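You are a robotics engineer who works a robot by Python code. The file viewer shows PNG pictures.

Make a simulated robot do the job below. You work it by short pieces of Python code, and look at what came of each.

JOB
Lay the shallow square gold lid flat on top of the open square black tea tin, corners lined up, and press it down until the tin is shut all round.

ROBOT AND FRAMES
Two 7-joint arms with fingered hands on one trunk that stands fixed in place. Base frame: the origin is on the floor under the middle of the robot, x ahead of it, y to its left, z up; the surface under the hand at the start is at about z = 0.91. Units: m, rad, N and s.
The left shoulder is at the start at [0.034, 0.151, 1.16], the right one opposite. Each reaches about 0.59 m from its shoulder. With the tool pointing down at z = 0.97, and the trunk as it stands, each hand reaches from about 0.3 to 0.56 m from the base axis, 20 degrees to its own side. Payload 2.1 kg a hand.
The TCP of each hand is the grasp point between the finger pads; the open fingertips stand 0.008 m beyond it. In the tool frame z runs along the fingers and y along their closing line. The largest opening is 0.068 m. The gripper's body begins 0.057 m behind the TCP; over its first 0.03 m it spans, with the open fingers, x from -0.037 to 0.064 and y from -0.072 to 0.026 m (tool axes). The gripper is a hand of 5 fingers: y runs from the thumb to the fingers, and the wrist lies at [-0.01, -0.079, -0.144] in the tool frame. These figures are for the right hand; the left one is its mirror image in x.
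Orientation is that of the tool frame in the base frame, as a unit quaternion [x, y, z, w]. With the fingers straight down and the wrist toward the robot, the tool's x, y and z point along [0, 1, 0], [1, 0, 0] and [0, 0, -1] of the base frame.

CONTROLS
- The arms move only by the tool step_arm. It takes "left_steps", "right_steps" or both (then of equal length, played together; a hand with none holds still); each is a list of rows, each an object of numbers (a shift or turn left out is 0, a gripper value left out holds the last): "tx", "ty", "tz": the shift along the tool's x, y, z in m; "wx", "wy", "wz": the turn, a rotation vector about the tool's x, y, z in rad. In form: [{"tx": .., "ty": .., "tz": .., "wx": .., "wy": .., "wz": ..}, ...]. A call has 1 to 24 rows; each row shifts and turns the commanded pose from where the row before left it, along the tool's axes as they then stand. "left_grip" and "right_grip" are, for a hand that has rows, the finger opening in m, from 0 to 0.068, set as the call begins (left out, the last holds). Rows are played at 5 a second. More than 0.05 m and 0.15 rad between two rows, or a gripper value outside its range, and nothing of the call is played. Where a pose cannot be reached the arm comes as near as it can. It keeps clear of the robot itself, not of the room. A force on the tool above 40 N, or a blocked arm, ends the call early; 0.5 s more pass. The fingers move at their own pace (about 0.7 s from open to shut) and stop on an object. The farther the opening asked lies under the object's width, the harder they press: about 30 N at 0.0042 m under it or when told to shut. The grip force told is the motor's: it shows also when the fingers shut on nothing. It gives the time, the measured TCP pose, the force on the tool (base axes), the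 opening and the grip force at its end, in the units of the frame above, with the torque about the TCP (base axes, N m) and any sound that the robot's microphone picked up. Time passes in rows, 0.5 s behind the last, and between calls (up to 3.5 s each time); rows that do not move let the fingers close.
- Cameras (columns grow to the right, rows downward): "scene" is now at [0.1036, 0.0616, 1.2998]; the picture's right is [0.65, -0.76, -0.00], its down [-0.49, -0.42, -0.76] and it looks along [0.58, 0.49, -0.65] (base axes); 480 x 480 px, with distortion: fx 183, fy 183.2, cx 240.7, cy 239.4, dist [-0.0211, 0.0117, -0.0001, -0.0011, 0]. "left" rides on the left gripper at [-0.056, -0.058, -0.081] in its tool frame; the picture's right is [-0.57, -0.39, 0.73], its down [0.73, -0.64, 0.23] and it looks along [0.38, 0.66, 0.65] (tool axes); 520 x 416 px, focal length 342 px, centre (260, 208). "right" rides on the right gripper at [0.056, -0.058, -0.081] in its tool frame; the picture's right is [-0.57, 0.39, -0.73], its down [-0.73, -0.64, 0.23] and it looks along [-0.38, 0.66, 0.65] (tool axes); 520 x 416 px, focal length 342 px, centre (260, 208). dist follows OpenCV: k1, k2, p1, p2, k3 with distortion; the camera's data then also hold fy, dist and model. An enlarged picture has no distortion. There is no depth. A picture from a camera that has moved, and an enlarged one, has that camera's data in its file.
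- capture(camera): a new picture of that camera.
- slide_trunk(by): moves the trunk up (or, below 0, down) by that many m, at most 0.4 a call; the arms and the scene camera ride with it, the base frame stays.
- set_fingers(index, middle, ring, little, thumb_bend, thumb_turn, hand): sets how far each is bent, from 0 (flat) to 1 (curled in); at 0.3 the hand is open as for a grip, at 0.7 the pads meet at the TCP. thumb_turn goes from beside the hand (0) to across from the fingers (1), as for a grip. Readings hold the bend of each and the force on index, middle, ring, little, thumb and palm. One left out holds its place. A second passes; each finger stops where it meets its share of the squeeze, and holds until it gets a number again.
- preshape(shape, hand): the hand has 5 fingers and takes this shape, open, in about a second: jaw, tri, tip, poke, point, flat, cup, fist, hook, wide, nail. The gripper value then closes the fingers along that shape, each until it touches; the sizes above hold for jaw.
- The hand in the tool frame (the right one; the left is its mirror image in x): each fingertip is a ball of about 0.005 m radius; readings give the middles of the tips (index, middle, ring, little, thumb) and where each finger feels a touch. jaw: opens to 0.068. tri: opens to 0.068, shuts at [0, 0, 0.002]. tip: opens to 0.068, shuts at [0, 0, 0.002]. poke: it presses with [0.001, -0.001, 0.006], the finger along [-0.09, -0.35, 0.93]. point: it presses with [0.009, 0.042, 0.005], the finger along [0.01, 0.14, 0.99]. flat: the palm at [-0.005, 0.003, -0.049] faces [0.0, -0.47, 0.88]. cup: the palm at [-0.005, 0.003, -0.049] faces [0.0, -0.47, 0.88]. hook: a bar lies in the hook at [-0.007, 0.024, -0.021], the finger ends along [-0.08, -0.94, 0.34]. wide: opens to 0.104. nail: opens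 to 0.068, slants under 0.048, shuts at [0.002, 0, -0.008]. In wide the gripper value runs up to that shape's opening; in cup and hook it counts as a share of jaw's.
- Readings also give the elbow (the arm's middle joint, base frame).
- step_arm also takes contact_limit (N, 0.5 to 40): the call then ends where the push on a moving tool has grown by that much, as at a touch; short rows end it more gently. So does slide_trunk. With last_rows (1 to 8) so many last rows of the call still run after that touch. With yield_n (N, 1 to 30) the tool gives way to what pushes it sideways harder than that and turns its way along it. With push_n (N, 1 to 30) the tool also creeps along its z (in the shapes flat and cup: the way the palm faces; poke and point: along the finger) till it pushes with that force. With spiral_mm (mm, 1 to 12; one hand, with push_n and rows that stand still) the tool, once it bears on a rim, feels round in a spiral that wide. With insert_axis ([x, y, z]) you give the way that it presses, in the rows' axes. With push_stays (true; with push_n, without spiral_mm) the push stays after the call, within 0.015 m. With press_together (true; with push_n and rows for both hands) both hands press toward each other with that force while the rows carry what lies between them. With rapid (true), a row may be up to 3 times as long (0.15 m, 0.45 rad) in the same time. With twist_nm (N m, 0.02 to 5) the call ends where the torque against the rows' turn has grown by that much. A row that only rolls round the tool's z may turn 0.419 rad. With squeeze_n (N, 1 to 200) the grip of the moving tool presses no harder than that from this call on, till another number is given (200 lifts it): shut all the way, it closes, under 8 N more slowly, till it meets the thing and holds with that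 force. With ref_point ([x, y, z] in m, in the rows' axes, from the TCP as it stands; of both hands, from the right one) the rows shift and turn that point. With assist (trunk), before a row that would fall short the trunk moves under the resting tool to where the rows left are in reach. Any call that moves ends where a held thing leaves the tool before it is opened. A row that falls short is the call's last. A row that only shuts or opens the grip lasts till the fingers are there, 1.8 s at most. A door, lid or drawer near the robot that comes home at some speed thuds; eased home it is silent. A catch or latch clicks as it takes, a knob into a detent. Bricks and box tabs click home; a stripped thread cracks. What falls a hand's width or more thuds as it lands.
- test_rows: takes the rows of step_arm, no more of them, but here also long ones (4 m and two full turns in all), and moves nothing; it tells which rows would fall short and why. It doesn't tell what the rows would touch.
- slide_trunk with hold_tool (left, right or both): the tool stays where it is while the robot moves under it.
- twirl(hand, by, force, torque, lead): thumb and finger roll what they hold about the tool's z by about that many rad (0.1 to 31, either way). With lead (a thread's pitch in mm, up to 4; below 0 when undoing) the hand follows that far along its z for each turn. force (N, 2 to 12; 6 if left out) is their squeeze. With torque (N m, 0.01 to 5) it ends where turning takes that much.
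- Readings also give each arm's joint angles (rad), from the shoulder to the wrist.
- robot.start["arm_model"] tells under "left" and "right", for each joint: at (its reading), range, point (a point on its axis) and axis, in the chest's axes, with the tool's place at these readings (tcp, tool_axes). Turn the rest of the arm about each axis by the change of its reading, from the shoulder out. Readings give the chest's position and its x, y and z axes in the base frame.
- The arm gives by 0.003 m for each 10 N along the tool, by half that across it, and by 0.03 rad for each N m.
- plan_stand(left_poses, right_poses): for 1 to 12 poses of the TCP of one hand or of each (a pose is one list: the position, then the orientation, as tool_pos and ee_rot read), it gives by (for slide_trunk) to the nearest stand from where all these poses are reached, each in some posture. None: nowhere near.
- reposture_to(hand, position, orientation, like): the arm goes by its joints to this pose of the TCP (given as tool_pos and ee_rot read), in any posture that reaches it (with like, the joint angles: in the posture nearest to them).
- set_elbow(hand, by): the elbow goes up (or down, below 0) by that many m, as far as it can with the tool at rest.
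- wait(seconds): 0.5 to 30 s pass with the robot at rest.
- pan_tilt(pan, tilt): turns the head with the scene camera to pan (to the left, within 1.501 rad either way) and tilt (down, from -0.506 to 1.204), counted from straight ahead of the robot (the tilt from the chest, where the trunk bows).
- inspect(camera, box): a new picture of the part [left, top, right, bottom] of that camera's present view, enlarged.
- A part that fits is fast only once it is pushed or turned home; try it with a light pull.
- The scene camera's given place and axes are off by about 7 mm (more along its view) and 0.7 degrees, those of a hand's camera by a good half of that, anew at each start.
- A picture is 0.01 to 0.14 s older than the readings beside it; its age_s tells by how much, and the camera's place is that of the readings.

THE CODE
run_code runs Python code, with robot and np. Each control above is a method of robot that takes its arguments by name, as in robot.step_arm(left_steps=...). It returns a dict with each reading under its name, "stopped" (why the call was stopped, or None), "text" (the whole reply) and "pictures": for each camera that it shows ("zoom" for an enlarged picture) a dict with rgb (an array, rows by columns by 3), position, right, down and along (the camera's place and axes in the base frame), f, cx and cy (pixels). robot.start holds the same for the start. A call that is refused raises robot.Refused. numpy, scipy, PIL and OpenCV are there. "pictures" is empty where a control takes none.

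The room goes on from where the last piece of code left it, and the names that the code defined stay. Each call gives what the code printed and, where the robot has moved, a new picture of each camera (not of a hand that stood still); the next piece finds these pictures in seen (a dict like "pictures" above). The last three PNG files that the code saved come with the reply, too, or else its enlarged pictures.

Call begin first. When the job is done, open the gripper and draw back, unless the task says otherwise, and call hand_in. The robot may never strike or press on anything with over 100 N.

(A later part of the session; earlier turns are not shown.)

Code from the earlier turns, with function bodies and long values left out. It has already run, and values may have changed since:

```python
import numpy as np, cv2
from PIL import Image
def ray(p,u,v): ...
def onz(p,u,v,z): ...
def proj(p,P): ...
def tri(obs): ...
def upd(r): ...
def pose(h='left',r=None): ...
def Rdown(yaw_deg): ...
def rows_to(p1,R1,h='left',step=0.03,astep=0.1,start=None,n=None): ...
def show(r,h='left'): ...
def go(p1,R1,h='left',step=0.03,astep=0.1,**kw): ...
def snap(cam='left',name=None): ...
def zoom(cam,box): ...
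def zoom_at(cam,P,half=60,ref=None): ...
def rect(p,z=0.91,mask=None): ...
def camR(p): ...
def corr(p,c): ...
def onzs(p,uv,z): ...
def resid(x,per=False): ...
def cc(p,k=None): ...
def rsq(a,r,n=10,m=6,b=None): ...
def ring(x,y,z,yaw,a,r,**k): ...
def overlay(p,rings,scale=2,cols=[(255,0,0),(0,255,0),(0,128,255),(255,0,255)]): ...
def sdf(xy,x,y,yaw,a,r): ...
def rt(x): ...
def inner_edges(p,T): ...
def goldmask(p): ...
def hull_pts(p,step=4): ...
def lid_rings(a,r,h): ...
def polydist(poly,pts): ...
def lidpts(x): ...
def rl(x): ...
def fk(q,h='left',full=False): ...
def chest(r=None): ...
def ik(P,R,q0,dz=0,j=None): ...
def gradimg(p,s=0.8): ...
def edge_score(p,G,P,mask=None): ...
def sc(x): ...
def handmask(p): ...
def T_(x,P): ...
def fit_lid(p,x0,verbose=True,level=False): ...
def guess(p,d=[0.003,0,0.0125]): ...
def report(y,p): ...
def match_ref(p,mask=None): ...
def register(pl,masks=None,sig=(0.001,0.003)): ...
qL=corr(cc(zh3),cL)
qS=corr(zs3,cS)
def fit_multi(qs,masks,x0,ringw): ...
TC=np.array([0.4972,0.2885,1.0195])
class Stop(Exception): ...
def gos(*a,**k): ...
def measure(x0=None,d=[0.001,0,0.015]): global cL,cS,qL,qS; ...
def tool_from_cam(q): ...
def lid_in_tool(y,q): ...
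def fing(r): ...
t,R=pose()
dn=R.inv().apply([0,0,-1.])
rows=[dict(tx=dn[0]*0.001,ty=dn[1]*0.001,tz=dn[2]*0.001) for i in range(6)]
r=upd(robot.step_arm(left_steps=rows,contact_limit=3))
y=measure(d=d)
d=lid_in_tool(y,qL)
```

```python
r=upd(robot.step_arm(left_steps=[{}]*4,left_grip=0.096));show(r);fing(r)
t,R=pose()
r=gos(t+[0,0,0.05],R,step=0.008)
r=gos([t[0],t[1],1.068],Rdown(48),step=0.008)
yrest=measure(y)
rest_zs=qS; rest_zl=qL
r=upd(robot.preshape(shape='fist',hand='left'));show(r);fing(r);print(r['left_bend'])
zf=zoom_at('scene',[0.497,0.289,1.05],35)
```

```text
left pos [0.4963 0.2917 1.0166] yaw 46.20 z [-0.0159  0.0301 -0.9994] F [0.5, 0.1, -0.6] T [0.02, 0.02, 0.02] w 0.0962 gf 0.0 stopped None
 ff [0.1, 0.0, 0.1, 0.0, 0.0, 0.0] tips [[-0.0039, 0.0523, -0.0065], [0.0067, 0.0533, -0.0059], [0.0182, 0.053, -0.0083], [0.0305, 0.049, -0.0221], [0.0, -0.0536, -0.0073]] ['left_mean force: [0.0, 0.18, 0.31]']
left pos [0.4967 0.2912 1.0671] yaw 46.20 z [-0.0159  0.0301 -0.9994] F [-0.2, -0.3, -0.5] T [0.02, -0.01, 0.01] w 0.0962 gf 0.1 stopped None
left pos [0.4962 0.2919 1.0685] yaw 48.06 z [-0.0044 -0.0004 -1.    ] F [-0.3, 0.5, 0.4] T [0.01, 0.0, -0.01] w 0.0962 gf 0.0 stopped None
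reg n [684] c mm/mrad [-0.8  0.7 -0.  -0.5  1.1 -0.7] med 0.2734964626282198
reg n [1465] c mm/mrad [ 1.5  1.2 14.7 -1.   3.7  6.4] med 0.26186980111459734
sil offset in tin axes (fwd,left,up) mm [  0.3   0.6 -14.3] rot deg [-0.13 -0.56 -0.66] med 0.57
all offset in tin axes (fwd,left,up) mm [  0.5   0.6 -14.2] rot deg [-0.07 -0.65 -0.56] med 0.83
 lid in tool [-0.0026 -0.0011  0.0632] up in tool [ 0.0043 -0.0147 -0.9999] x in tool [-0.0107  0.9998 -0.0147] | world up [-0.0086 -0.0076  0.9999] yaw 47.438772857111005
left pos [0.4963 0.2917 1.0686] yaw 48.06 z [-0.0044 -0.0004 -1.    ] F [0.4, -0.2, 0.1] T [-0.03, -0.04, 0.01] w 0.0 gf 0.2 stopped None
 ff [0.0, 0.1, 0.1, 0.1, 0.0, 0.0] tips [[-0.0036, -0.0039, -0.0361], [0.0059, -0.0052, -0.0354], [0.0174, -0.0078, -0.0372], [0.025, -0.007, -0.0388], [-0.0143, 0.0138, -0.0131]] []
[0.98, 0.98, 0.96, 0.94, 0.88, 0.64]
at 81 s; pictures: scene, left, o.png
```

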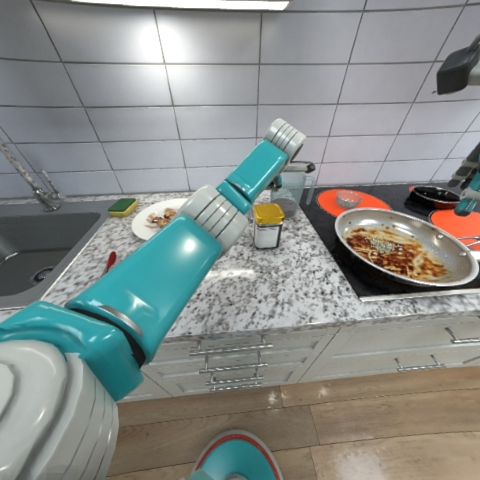

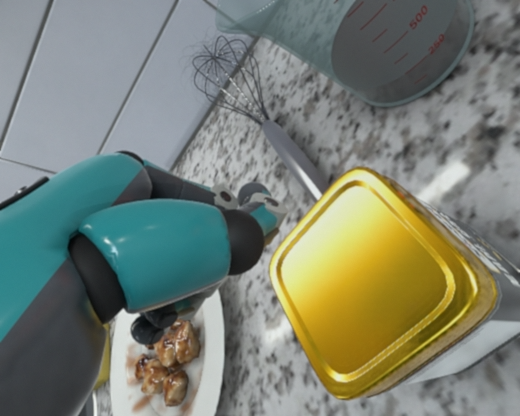

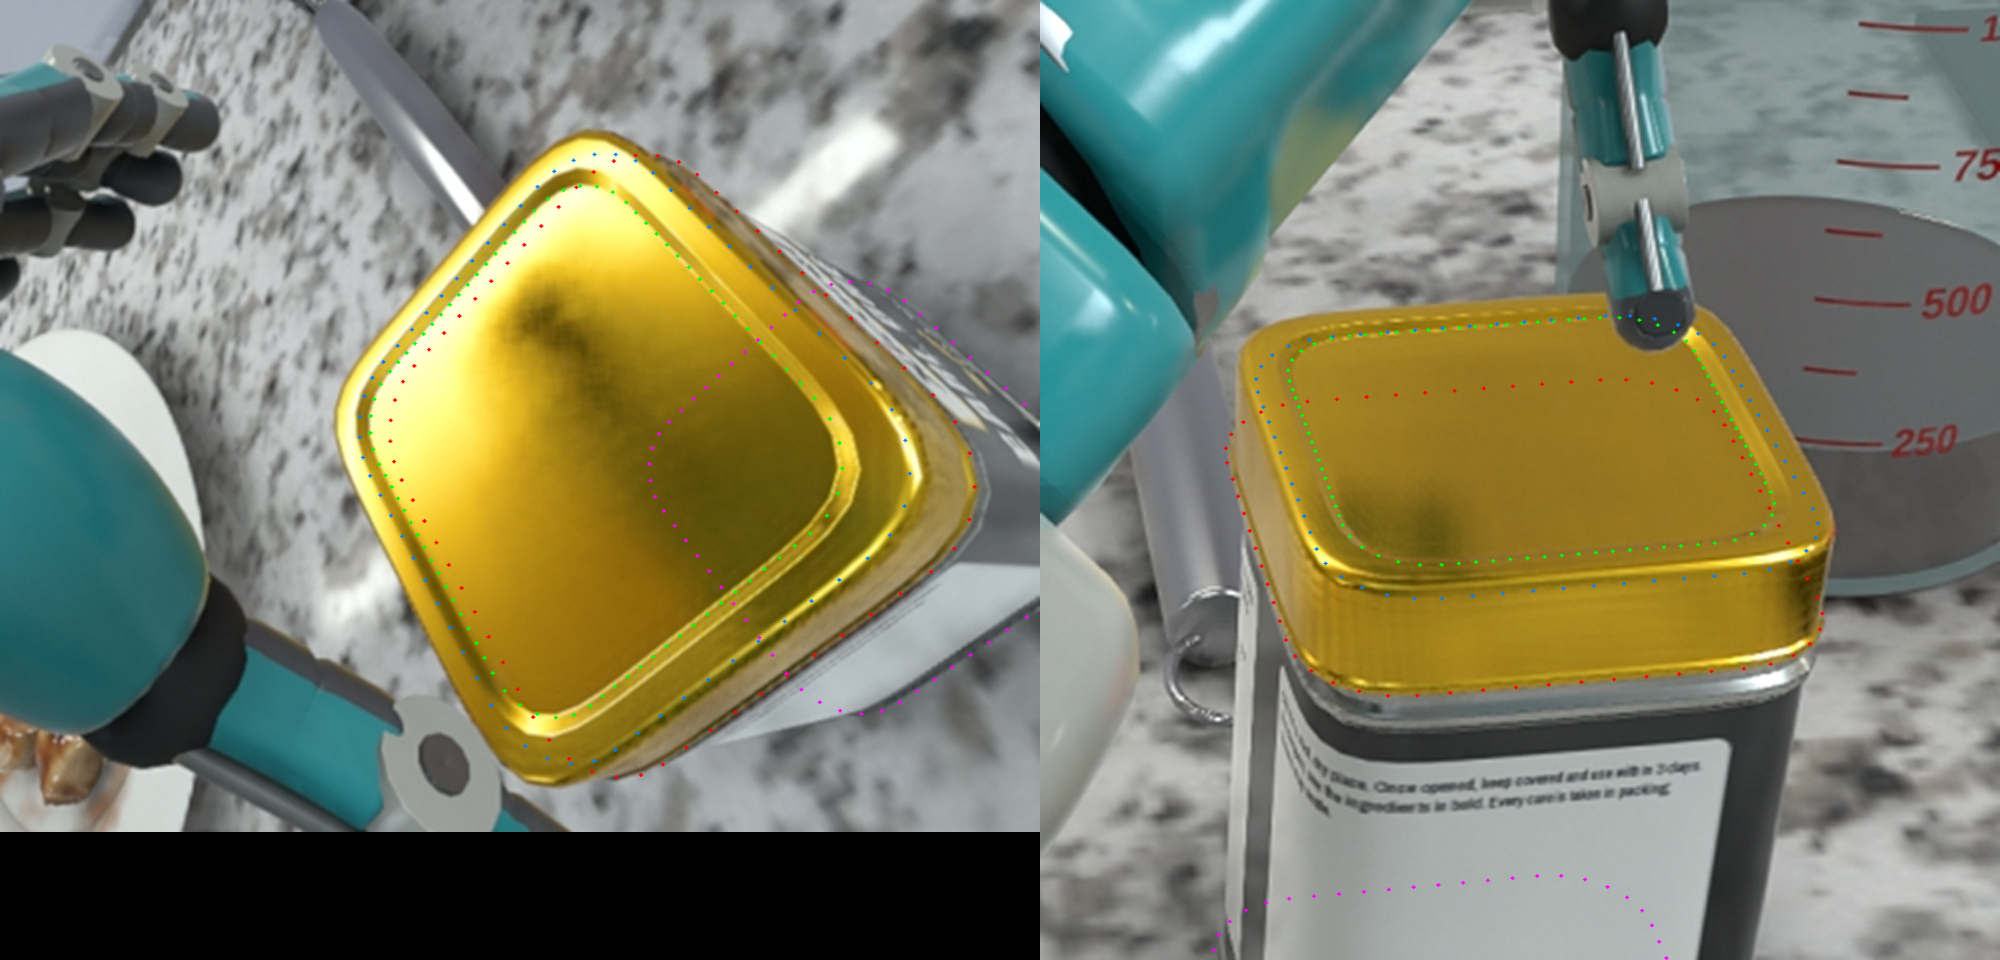

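```python
r=upd(robot.preshape(shape='jaw',hand='left'))
r=upd(robot.step_arm(left_steps=[{}]*4,left_grip=0.0,squeeze_n=200));show(r);fing(r)
Rt=Rdown(48)
C=yrest[:3]-Rt.apply([0.002,0,0])
r=gos([C[0],C[1],1.042],Rt,step=0.007)
r=upd(robot.step_arm(left_steps=[dict(tz=0.0015)]*14,contact_limit=3));show(r);fing(r)
zf=zoom_at('scene',TC,25)
```

```text
left pos [0.4963 0.2917 1.0686] yaw 48.06 z [-0.0044 -0.0004 -1.    ] F [-0.3, 0.4, -0.2] T [0.01, -0.02, 0.02] w 0.0002 gf 30.4 stopped None
 ff [0.1, 0.1, 0.1, 0.0, 0.0, 0.0] tips [[-0.0032, -0.0068, -0.0007], [0.0068, -0.0049, -0.0019], [0.017, 0.0011, -0.0002], [0.0283, 0.0024, -0.0079], [0.0008, 0.0149, -0.007]] ['left_mean force: [-0.11, 0.04, 0.03]']
left pos [0.4987 0.2861 1.0406] yaw 48.06 z [-0.0044 -0.0004 -1.    ] F [-0.3, 0.2, -0.4] T [-0.01, 0.03, -0.02] w 0.0002 gf 29.9 stopped None
left pos [0.4989 0.2874 1.0313] yaw 48.06 z [-0.0044 -0.0004 -1.    ] F [-0.3, 0.3, 0.8] T [-0.02, 0.02, -0.02] w 0.0002 gf 30.3 stopped stopped in row 9 (left hand): the force on the tool changed by as much as was asked; the commanded pose now lies on the row's line, as far along as the tool got
 ff [0.1, 0.0, 0.3, 0.1, 0.0, 0.1] tips [[-0.0019, -0.0117, -0.0048], [0.0062, -0.0073, -0.0019], [0.017, 0.0011, -0.0002], [0.0283, 0.0024, -0.0079], [0.0012, 0.0204, -0.0102]] ['left_touch: [-, -, [0.0161, -0.0001, 0.0047], -, -]']
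at 89 s; pictures: scene, left, 176_zoom.png
```

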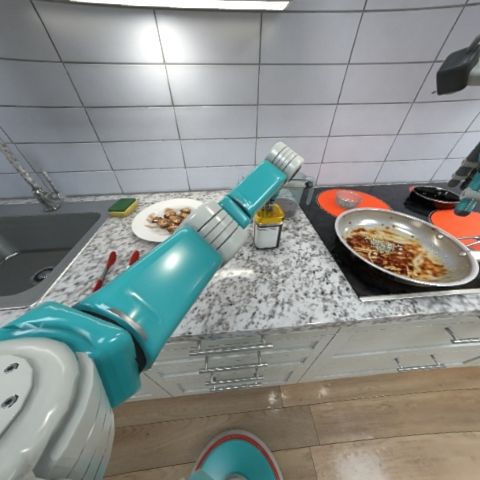

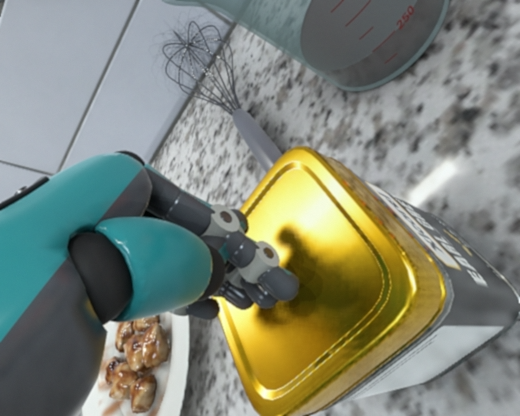

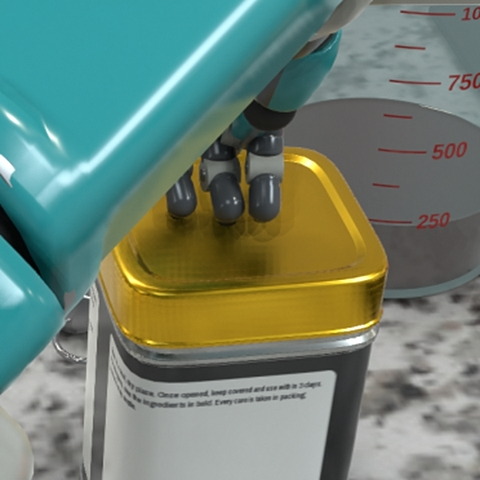

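```python
r=upd(robot.step_arm(left_steps=[dict(tz=-0.005)]*3));show(r)
r=upd(robot.step_arm(left_steps=[{}]*4,left_grip=0.04));show(r);fing(r)
r=upd(robot.step_arm(left_steps=[{}]*4,left_grip=0.016));show(r);fing(r)
r=upd(robot.step_arm(left_steps=[dict(tz=0.0015)]*14,contact_limit=3));show(r);fing(r)
zf=zoom_at('scene',TC,25)
```

```text
left pos [0.4975 0.2868 1.0462] yaw 48.06 z [-0.0044 -0.0004 -1.    ] F [-1.2, -0.7, 0.1] T [-0.03, 0.02, -0.03] w 0.0002 gf 30.1 stopped None
left pos [0.4975 0.2868 1.0462] yaw 48.06 z [-0.0044 -0.0004 -1.    ] F [1.7, 0.2, 0.1] T [-0.03, -0.05, 0.02] w 0.0408 gf 0.1 stopped None
 ff [0.0, 0.1, 0.0, 0.1, 0.0, 0.1] tips [[-0.0038, 0.0246, 0.0029], [0.0069, 0.0251, 0.0037], [0.018, 0.0252, 0.0008], [0.028, 0.0275, -0.0078], [0.0015, -0.0263, 0.0017]] ['left_mean force: [0.03, -0.25, 0.16]']
left pos [0.4975 0.2868 1.0462] yaw 48.06 z [-0.0044 -0.0004 -1.    ] F [0.1, -1.2, -0.4] T [0.02, 0.0, 0.04] w 0.0155 gf 0.0 stopped None
 ff [0.1, 0.0, 0.1, 0.1, 0.0, 0.1] tips [[-0.0038, 0.0121, 0.0035], [0.0067, 0.0126, 0.0025], [0.0177, 0.0134, 0.0002], [0.0285, 0.015, -0.0076], [0.0004, -0.0131, 0.0017]] ['left_mean force: [0.06, -0.06, -0.15]']
left pos [0.4996 0.2868 1.0348] yaw 48.06 z [-0.0012  0.0026 -1.    ] F [0.6, -1.0, 0.1] T [0.0, 0.0, 0.0] w 0.0162 gf 0.2 stopped stopped in row 11 (left hand): the force on the tool changed by as much as was asked; the commanded pose now lies on the row's line, as far along as the tool got
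 ff [0.7, 0.0, 0.0, 0.0, 0.1, 0.0] tips [[-0.0034, 0.0123, 0.0027], [0.0067, 0.0126, 0.0025], [0.0177, 0.0134, 0.0002], [0.0285, 0.015, -0.0076], [0.0004, -0.0131, 0.0017]] ['left_touch: [[-0.0061, 0.013, 0.0085], -, -, -, -]']
at 96 s; pictures: scene, left, 183_zoom.png
```

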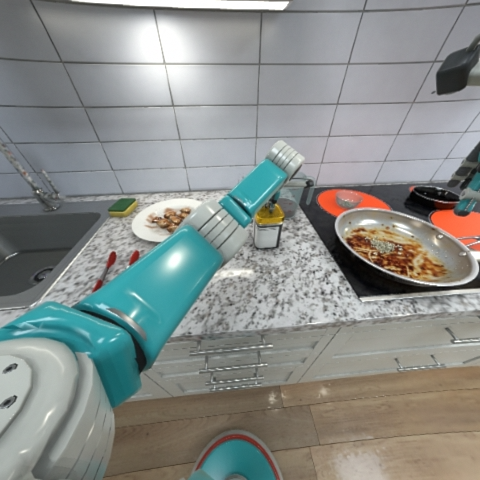

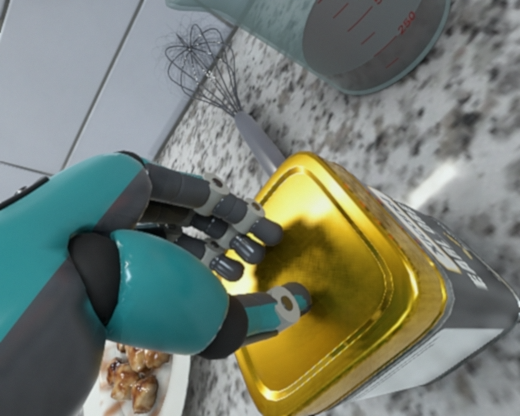

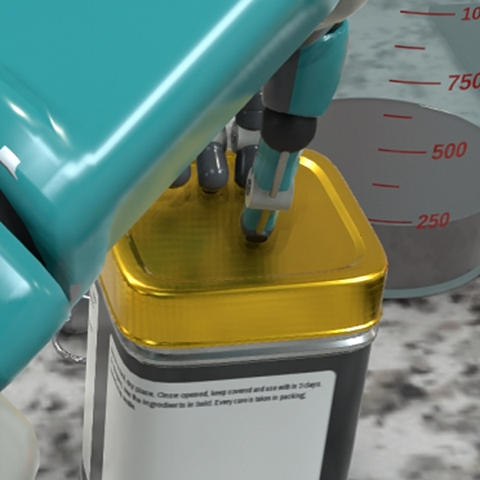

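```python
def snd(r):
    print(' ',[l for l in r['text'].split('\n') if not l.startswith(('left','right','clock','trunk','chest','head'))])
for k in range(3):
    r=upd(robot.step_arm(left_steps=[dict(tz=0.001)]*3+[{}]*2,contact_limit=20));show(r);fing(r);snd(r)
    zf=zoom_at('scene',TC-[0,0,0.01],22)
    if r['stopped'] or r['left_wrist_force'][2]>22: break
```

```text
left pos [0.4998 0.2869 1.0326] yaw 48.06 z [-0.0012  0.0026 -1.    ] F [0.7, 0.8, 1.1] T [0.04, 0.01, -0.01] w 0.0145 gf 0.2 stopped None
 ff [0.0, 2.0, 0.0, 0.0, 0.1, 0.0] tips [[-0.0042, 0.0084, 0.0008], [0.0073, 0.0109, 0.0024], [0.0177, 0.0134, 0.0002], [0.0285, 0.015, -0.0076], [-0.0011, -0.0024, -0.0007]] ['left_mean force: [-0.16, 0.51, 3.53]', 'left_touch: [-, [0.0051, 0.01, 0.0075], -, -, -]']
  []
left pos [0.498  0.2864 1.0339] yaw 48.06 z [ 0.0044  0.0004 -1.    ] F [-0.5, -0.3, 13.0] T [0.0, -0.06, 0.0] w 0.0145 gf 0.1 stopped None
 ff [5.9, 1.9, 0.0, 0.0, 5.6, 0.1] tips [[-0.0042, 0.0116, 0.0036], [0.0074, 0.0131, 0.0031], [0.0177, 0.0134, 0.0002], [0.0285, 0.015, -0.0076], [0.0001, -0.0131, 0.0021]] ['left_mean force: [-0.32, -0.59, 12.64]', 'left_touch: [[-0.0069, 0.0126, 0.0079], [0.0067, 0.0117, 0.0076], -, -, [-0.0032, -0.0149, 0.0081]]']
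  []
left pos [0.4984 0.2866 1.0337] yaw 47.91 z [ 0.0052  0.0023 -1.    ] F [1.2, -0.7, 21.2] T [-0.1, 0.06, -0.01] w 0.0183 gf 0.0 stopped None
 ff [2.1, 4.9, 0.1, 0.1, 14.1, 0.1] tips [[-0.004, 0.0155, 0.0033], [0.0074, 0.0131, 0.0031], [0.0177, 0.0134, 0.0002], [0.0285, 0.015, -0.0076], [-0.0002, -0.0143, 0.0028]] ['left_mean force: [1.9, -0.05, 20.82]', 'left_touch: [[-0.0059, 0.0156, 0.0077], [0.0061, 0.0122, 0.008], -, -, [-0.0021, -0.0162, 0.0075]]']
  []
at 100 s; pictures: scene, 187_zoom.png, 190_zoom.png, 193_zoom.png
```

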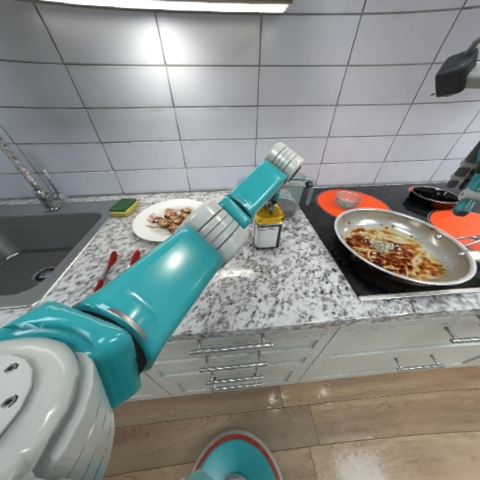

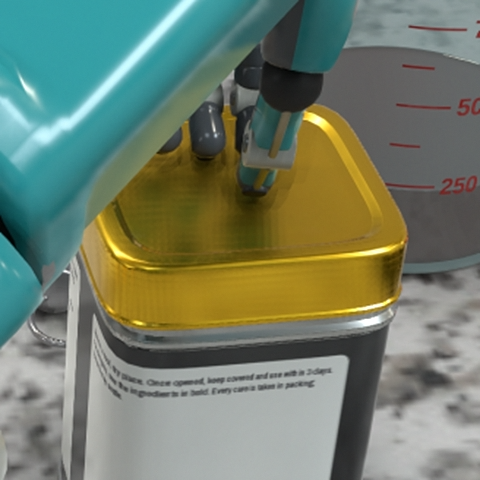

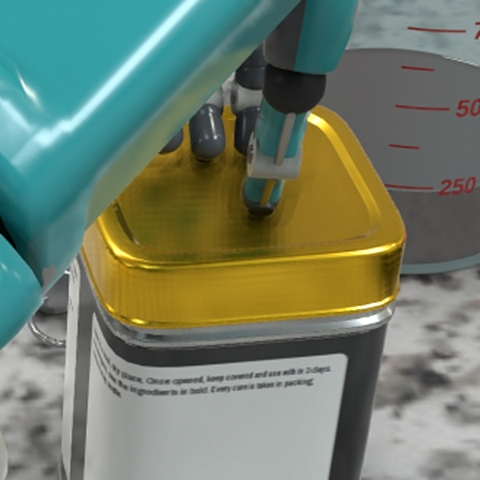

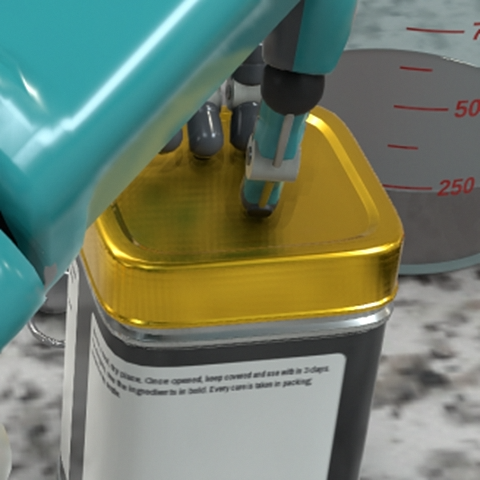

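```python
for k in range(2):
    r=upd(robot.step_arm(left_steps=[dict(tz=0.001)]*2+[{}]*3,contact_limit=12));show(r);fing(r);snd(r)
    zf=zoom_at('scene',TC-[0,0,0.01],22)
    if r['stopped'] or r['left_wrist_force'][2]>30: break
zl=zoom('left',[330,190,500,400])
```

```text
left pos [0.498  0.2869 1.0337] yaw 47.91 z [ 0.0052  0.0023 -1.    ] F [2.9, 2.0, 25.0] T [-0.07, -0.04, -0.02] w 0.0178 gf 0.0 stopped None
 ff [6.4, 5.8, 0.0, 0.0, 13.1, 0.0] tips [[-0.0039, 0.0138, 0.0026], [0.0074, 0.0131, 0.0031], [0.0177, 0.0134, 0.0002], [0.0285, 0.015, -0.0076], [-0.0002, -0.0143, 0.0028]] ['left_mean force: [3.3, 2.19, 25.61]', 'left_touch: [[-0.006, 0.0152, 0.0089], [0.0055, 0.0121, 0.0083], -, -, [-0.0033, -0.0153, 0.0085]]']
  []
left pos [0.4974 0.2856 1.0337] yaw 47.91 z [ 0.0063 -0.0003 -1.    ] F [1.9, 1.9, 29.6] T [-0.09, 0.06, 0.01] w 0.0171 gf 0.0 stopped None
 ff [2.5, 8.0, 0.0, 0.0, 19.0, 0.1] tips [[-0.0042, 0.0104, 0.0019], [0.0068, 0.0136, 0.0023], [0.0177, 0.0134, 0.0002], [0.0285, 0.015, -0.0076], [0.0004, -0.013, 0.0026]] ['left_mean force: [1.07, 1.19, 28.78]', 'left_touch: [[-0.0055, 0.0112, 0.0079], [0.0067, 0.0123, 0.0068], -, -, [-0.0029, -0.0153, 0.0071]]']
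  []
at 103 s; pictures: scene, 197_zoom.png, 200_zoom.png, 201_zoom.png
```

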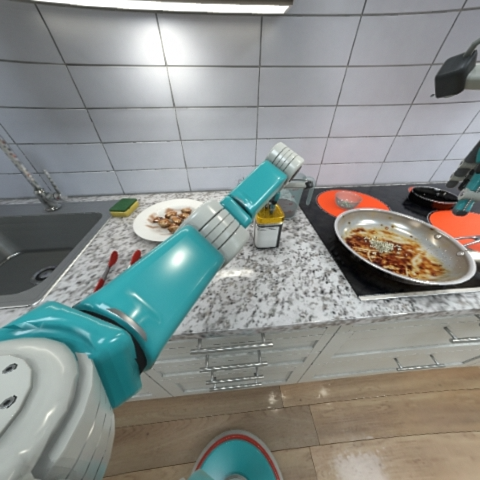

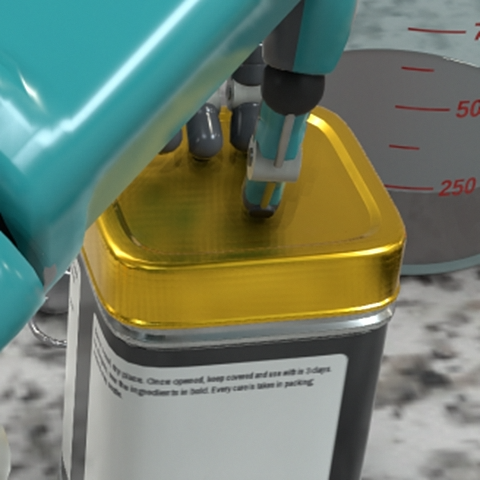

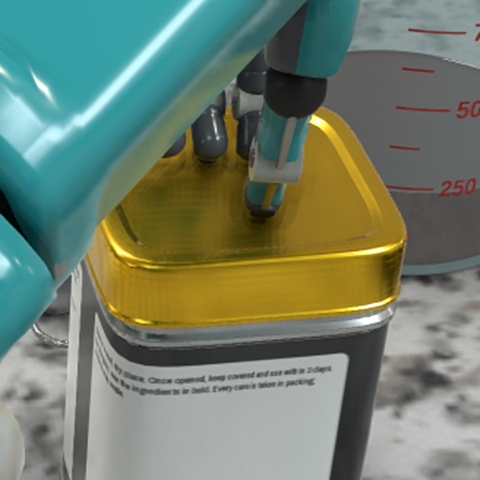

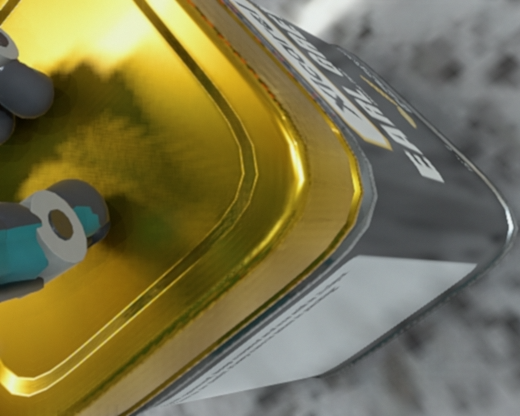

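```python
r=upd(robot.step_arm(left_steps=[dict(tz=0.0008)]*3+[{}]*4,contact_limit=8));show(r);fing(r);snd(r)
r=upd(robot.step_arm(left_steps=[dict(tz=-0.003)]*6+[dict(tz=-0.01)]*3));show(r);snd(r)
r=upd(robot.step_arm(left_steps=[{}]*3,left_grip=0.068))
y2=measure(yrest)
za=zoom('scene',[250,214,286,232])
print(za['rgb'].shape)
Image.fromarray(np.hstack([cv2.resize(rest_zs['rgb'],None,fx=2,fy=2,interpolation=cv2.INTER_CUBIC),cv2.resize(qS['rgb'],None,fx=2,fy=2,interpolation=cv2.INTER_CUBIC)])).save('cmp.png')
```

```text
left pos [0.4979 0.2854 1.0337] yaw 47.80 z [ 0.0115  0.002  -0.9999] F [3.9, 2.8, 33.4] T [-0.04, -0.02, -0.04] w 0.0179 gf 0.1 stopped None
 ff [7.9, 7.5, 0.0, 0.1, 18.6, 0.0] tips [[-0.005, 0.0135, 0.0024], [0.0071, 0.0127, 0.003], [0.0177, 0.0134, 0.0002], [0.0285, 0.015, -0.0076], [0.0004, -0.013, 0.0026]] ['left_mean force: [3.07, 2.99, 33.86]', 'left_touch: [[-0.007, 0.0151, 0.0082], [0.0058, 0.0124, 0.0078], -, -, [-0.0024, -0.0146, 0.007]]']
  []
left pos [0.4986 0.2868 1.0676] yaw 47.91 z [-0.0019  0.0007 -1.    ] F [-0.4, -0.1, -0.1] T [0.0, -0.01, -0.01] w 0.0154 gf 0.1 stopped None
  []
reg n [546] c mm/mrad [-1.  -0.3 -0.4  1.1  1.4  0.1] med 0.29225894977285133
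reg n [1417] c mm/mrad [ 1.6  1.2 14.7 -0.9  3.5  6.5] med 0.2422116609109422
sil offset in tin axes (fwd,left,up) mm [ -0.1   0.8 -14.3] rot deg [-0.03 -0.62 -0.44] med 0.58
all offset in tin axes (fwd,left,up) mm [  0.1   0.8 -14.2] rot deg [-0.02 -0.71 -0.38] med 0.73
 lid in tool [0.0029 0.0005 0.062 ] up in tool [ 0.0022 -0.0131 -0.9999] x in tool [-0.005   0.9999 -0.0132] | world up [-0.0086 -0.009   0.9999] yaw 47.622535269961745
(480, 480, 3)
at 112 s; pictures: scene, left, o.png, cmp.png
```

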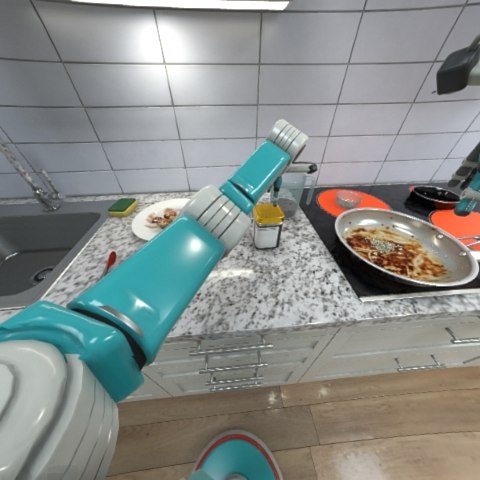

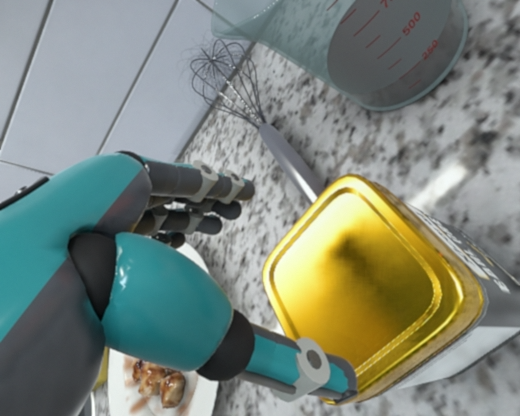

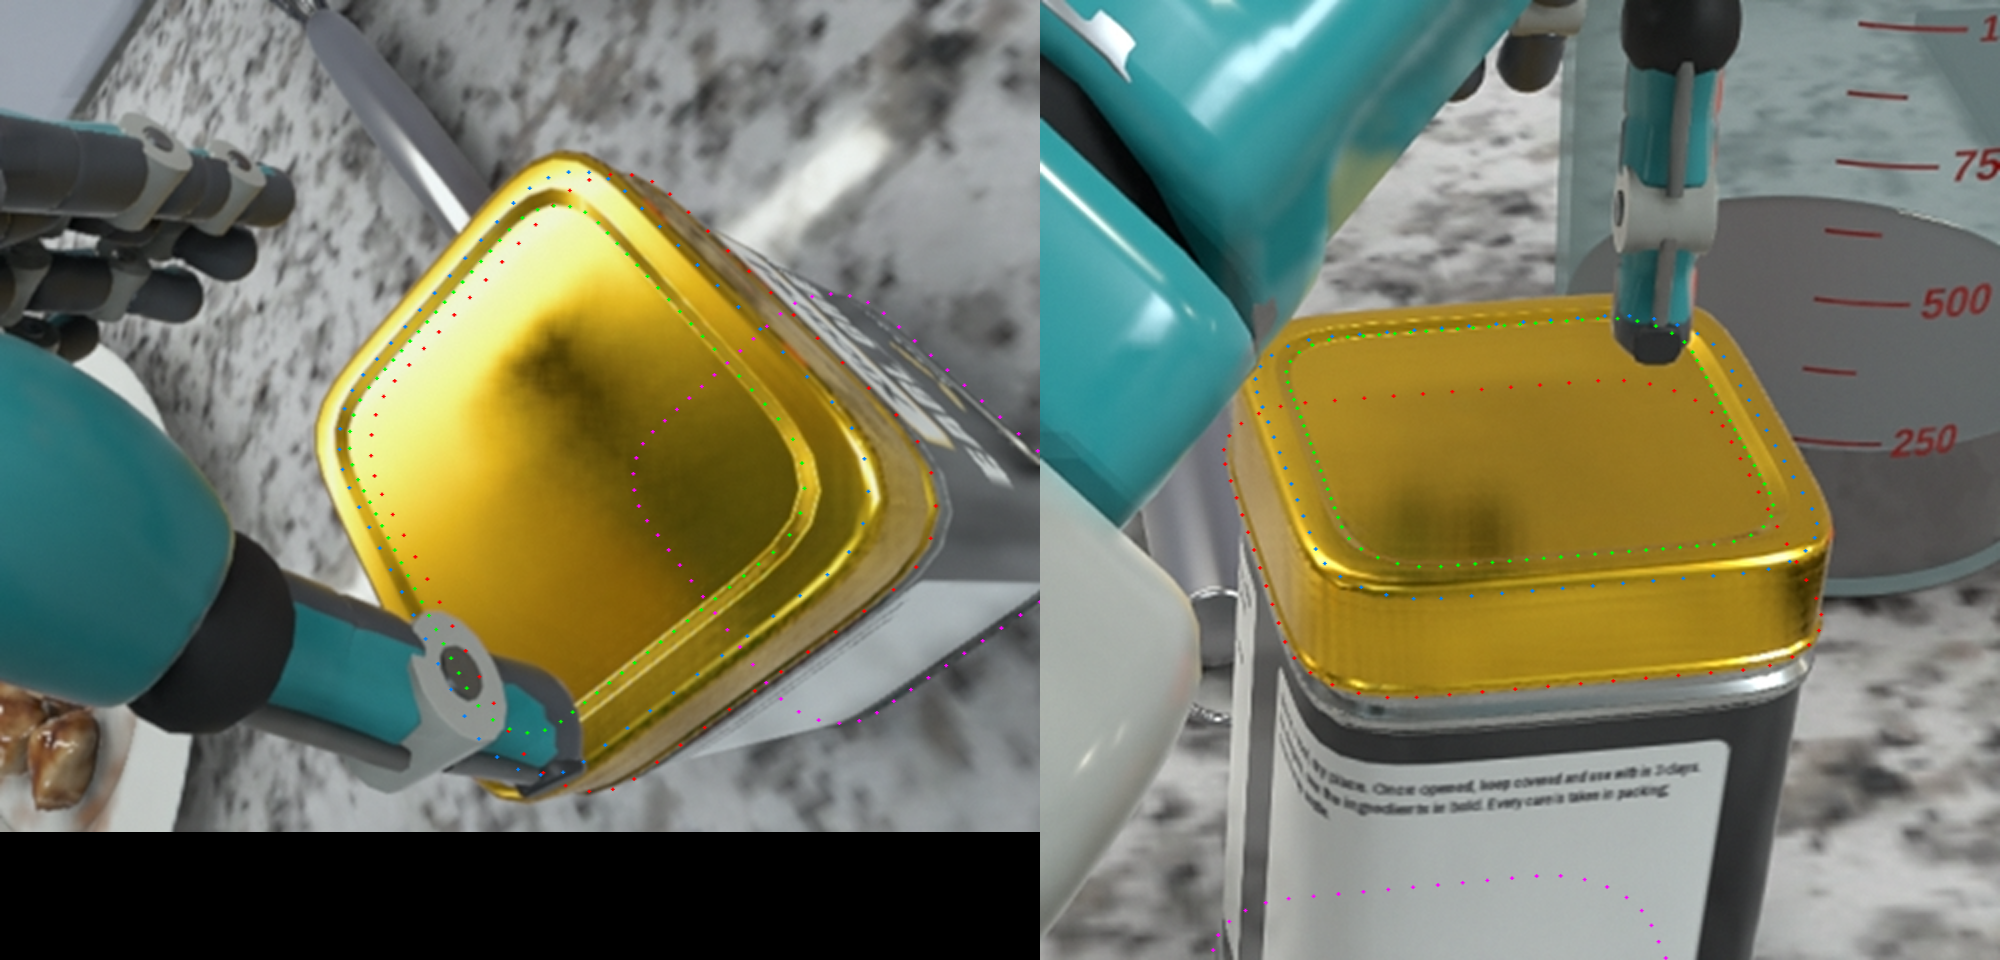

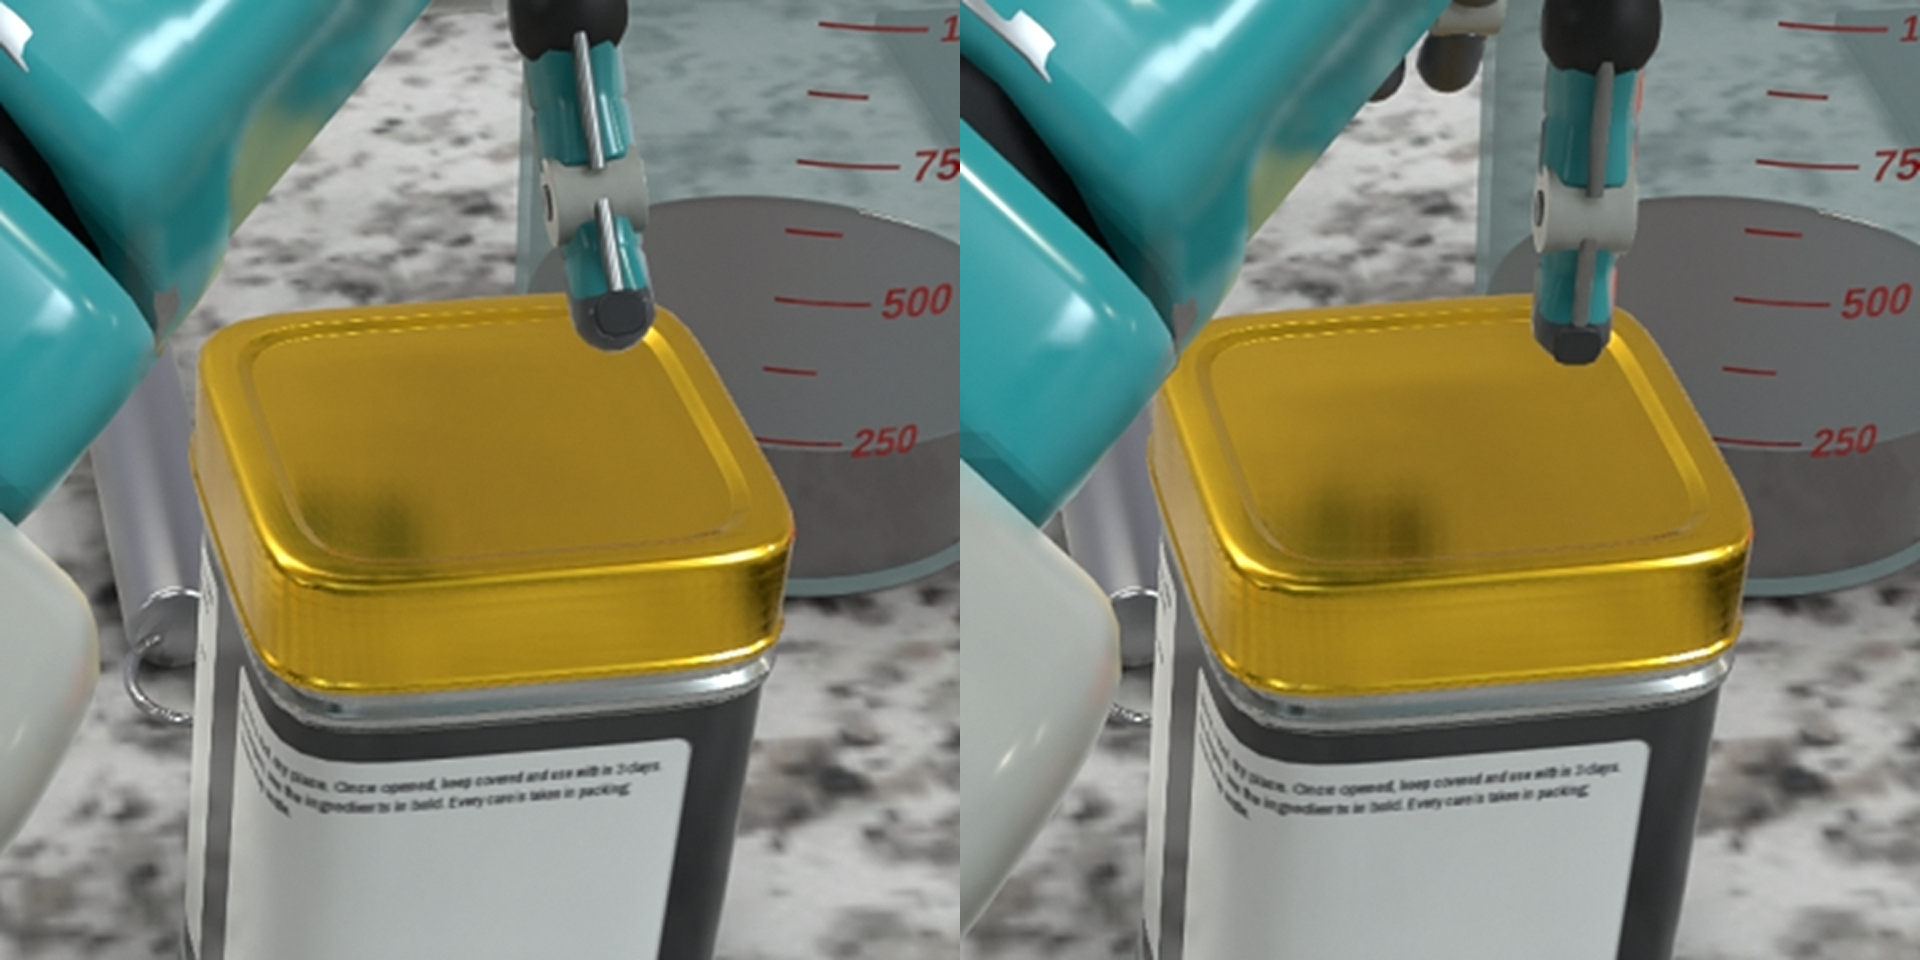

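```python
d=lid_in_tool(y2,qL)
r=upd(robot.preshape(shape='wide',hand='left'))
r=upd(robot.step_arm(left_steps=[{}]*2,left_grip=0.097,squeeze_n=5));show(r);fing(r)
mv=d-np.array([0.0,0.0,0.0115])
r=upd(robot.step_arm(left_steps=[dict(tx=mv[0]/2,ty=mv[1]/2,tz=0.005)]*2+[dict(tz=(mv[2]-0.01)/9)]*9,contact_limit=2));show(r);fing(r)
y3=measure(y2);d=lid_in_tool(y3,qL)
```

```text
by camera: lid in tool [0.003  0.0002 0.0615] up [ 0.0018 -0.0133 -0.9999] fwd [-0.0071  0.9999 -0.0133]
left pos [0.4986 0.2868 1.0673] yaw 47.91 z [-0.0019  0.0007 -1.    ] F [-0.2, -0.4, -0.4] T [0.04, -0.03, 0.01] w 0.0964 gf 0.1 stopped None
 ff [0.0, 0.0, 0.1, 0.0, 0.0, 0.0] tips [[-0.0039, 0.0522, -0.007], [0.0066, 0.0537, -0.0064], [0.018, 0.0537, -0.0086], [0.0295, 0.0496, -0.0233], [-0.0003, -0.0523, -0.0064]] ['left_mean force: [-0.08, -0.06, 0.07]']
left pos [0.4967 0.2888 1.0189] yaw 47.91 z [-0.0019  0.0007 -1.    ] F [-0.7, 0.5, -0.8] T [-0.03, 0.0, 0.01] w 0.0959 gf 0.0 stopped None
 ff [0.1, 0.0, 0.0, 0.0, 0.1, 0.0] tips [[-0.0039, 0.0522, -0.007], [0.0066, 0.0537, -0.0064], [0.018, 0.0537, -0.0086], [0.0295, 0.0496, -0.0233], [0.0002, -0.0524, -0.0084]] []
reg n [277] c mm/mrad [-1.   0.2  0.4  0.7  0.2  0.7] med 0.29772600662242954
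reg n [1404] c mm/mrad [ 1.6  1.3 14.7 -0.8  3.6  6.6] med 0.252384888337602
sil offset in tin axes (fwd,left,up) mm [  0.2   0.9 -14.3] rot deg [ 0.16 -0.79 -0.12] med 0.51
all offset in tin axes (fwd,left,up) mm [ -0.    0.8 -14.4] rot deg [-0.41 -0.26 -0.13] med 0.59
 lid in tool [0.0002 0.0001 0.0138] up in tool [ 0.009  -0.0053 -0.9999] x in tool [-0.0006  1.     -0.0053] | world up [-0.0084  0.0014  1.    ] yaw 47.872290834458276
by camera: lid in tool [0.0002 0.0005 0.0125] up [ 0.0098 -0.0048 -0.9999] fwd [-0.003   1.     -0.0048]
at 117 s; pictures: scene, left, o.png
```

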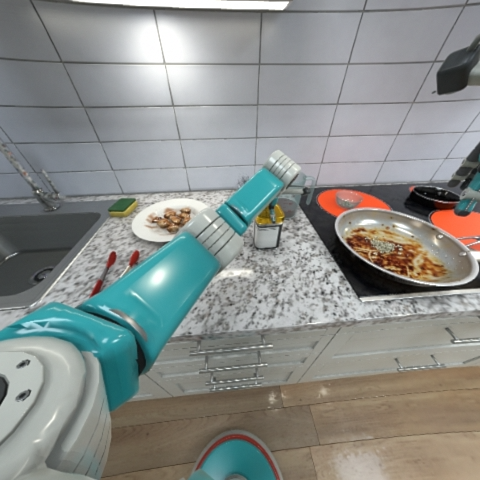

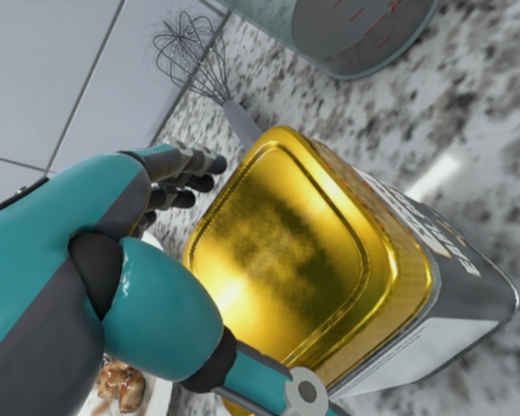

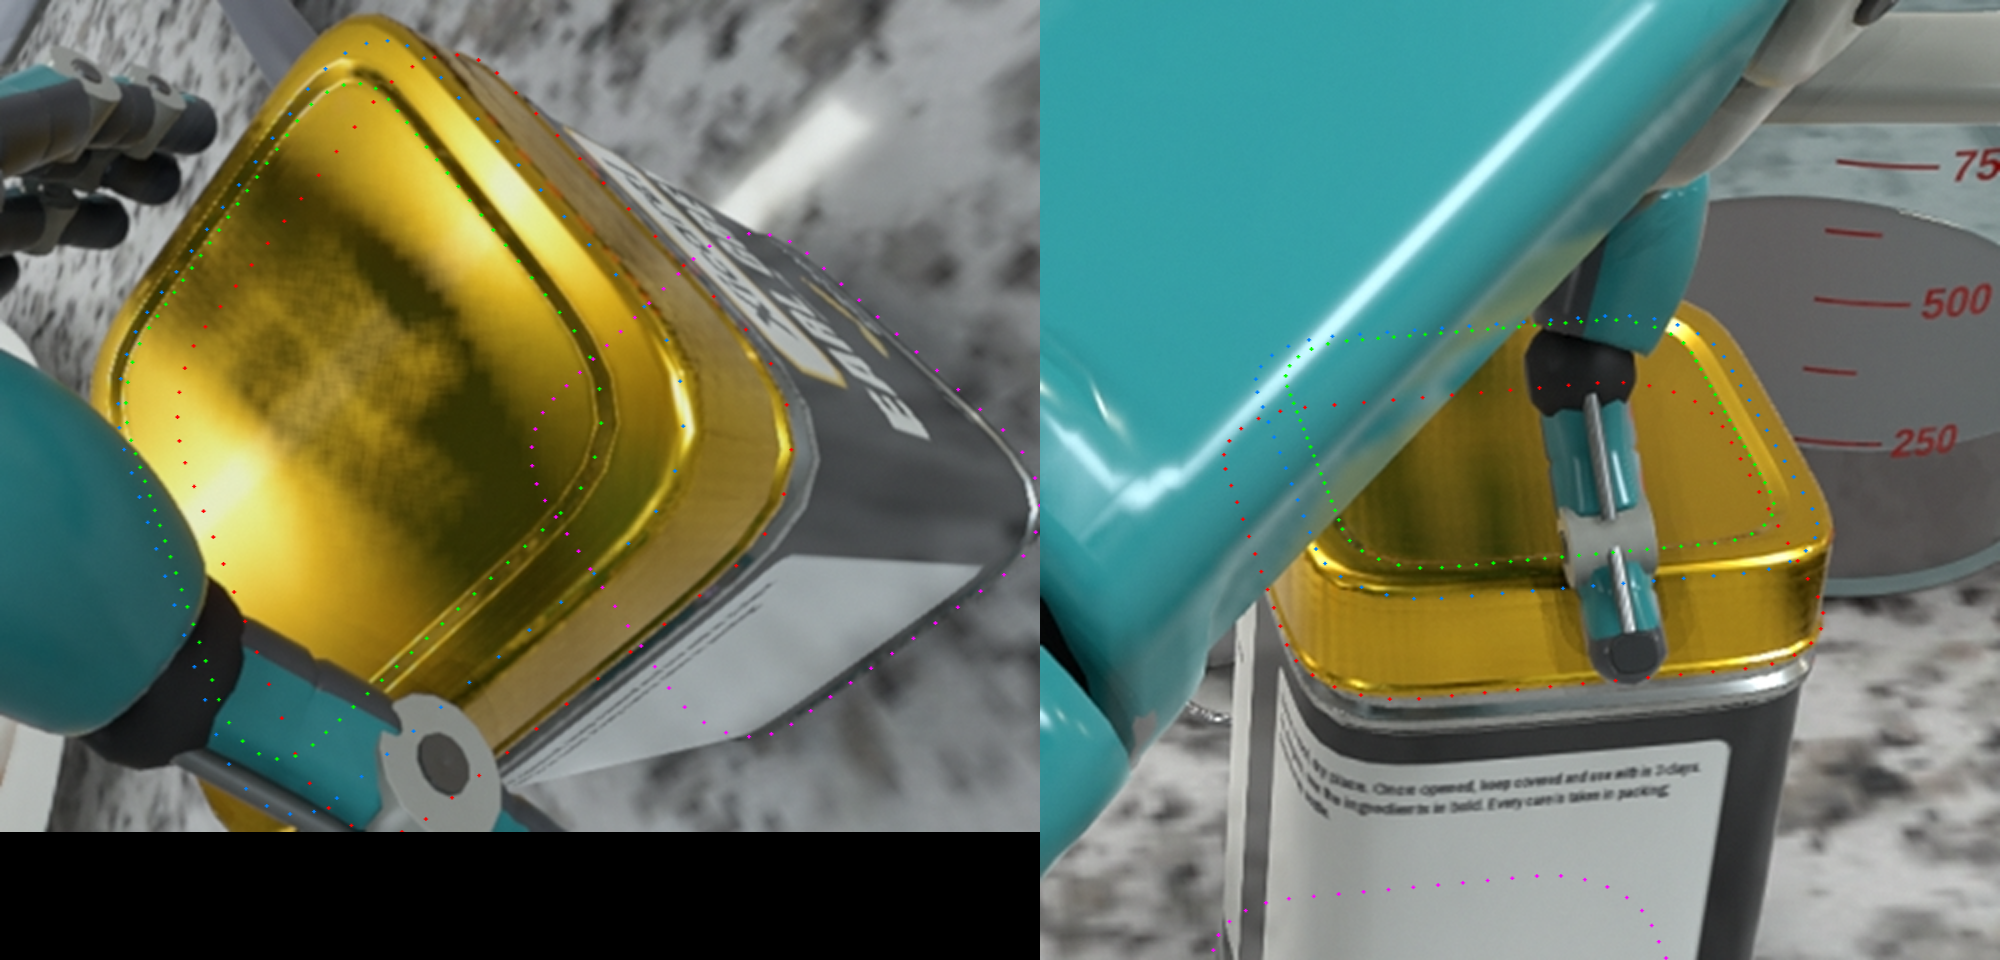

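```python
r=upd(robot.step_arm(left_steps=[dict(tz=0.0007)]*2,left_grip=0.086,squeeze_n=5))
r=upd(robot.step_arm(left_steps=[{}]*4,left_grip=0.072,squeeze_n=5));show(r);fing(r)
box=[240,197,296,253]
b0=zoom('scene',box)
r=upd(robot.step_arm(left_steps=[dict(tz=-0.0015)]*5+[{}]*2));show(r);fing(r);snd(r)
b1=zoom('scene',box)
Image.fromarray(np.hstack([cv2.resize(b['rgb'],None,fx=2,fy=2,interpolation=cv2.INTER_CUBIC) for b in (b0,b1)])).save('cmp.png')
```

```text
left pos [0.497  0.29   1.0159] yaw 47.91 z [-0.0011  0.0026 -1.    ] F [0.0, -0.1, 1.6] T [0.06, -0.08, -0.01] w 0.0785 gf 5.0 stopped None
 ff [4.2, 1.2, 0.6, 0.2, 5.1, 0.0] tips [[-0.0043, 0.0455, 0.0001], [0.0068, 0.0441, -0.0014], [0.0182, 0.0442, -0.0028], [0.0293, 0.0367, -0.0131], [-0.0003, -0.0452, -0.0019]] ['left_mean force: [0.4, 0.97, 2.21]', 'left_touch: [[-0.0033, 0.0411, -0.006], [0.0074, 0.0409, -0.0006], [0.0171, 0.041, -0.0035], -, [0.0003, -0.0404, -0.0059]]']
left pos [0.4969 0.2887 1.0218] yaw 47.91 z [-0.0019  0.0007 -1.    ] F [-0.2, 0.4, -2.6] T [-0.02, -0.01, -0.01] w 0.0787 gf 5.0 stopped None
 ff [3.8, 1.5, 0.6, 0.0, 6.1, 0.1] tips [[-0.003, 0.0442, -0.0015], [0.0069, 0.0442, -0.0005], [0.0182, 0.0442, -0.0028], [0.0293, 0.0367, -0.0131], [-0.0011, -0.0435, -0.0023]] ['left_mean force: [-0.26, 0.35, -2.76]', 'left_touch: [[-0.0039, 0.0413, -0.0046], [0.0062, 0.0414, -0.0014], [0.0168, 0.0407, -0.0036], -, [0.0005, -0.0412, -0.0046]]']
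  []
at 121 s; pictures: scene, left, cmp.png
```

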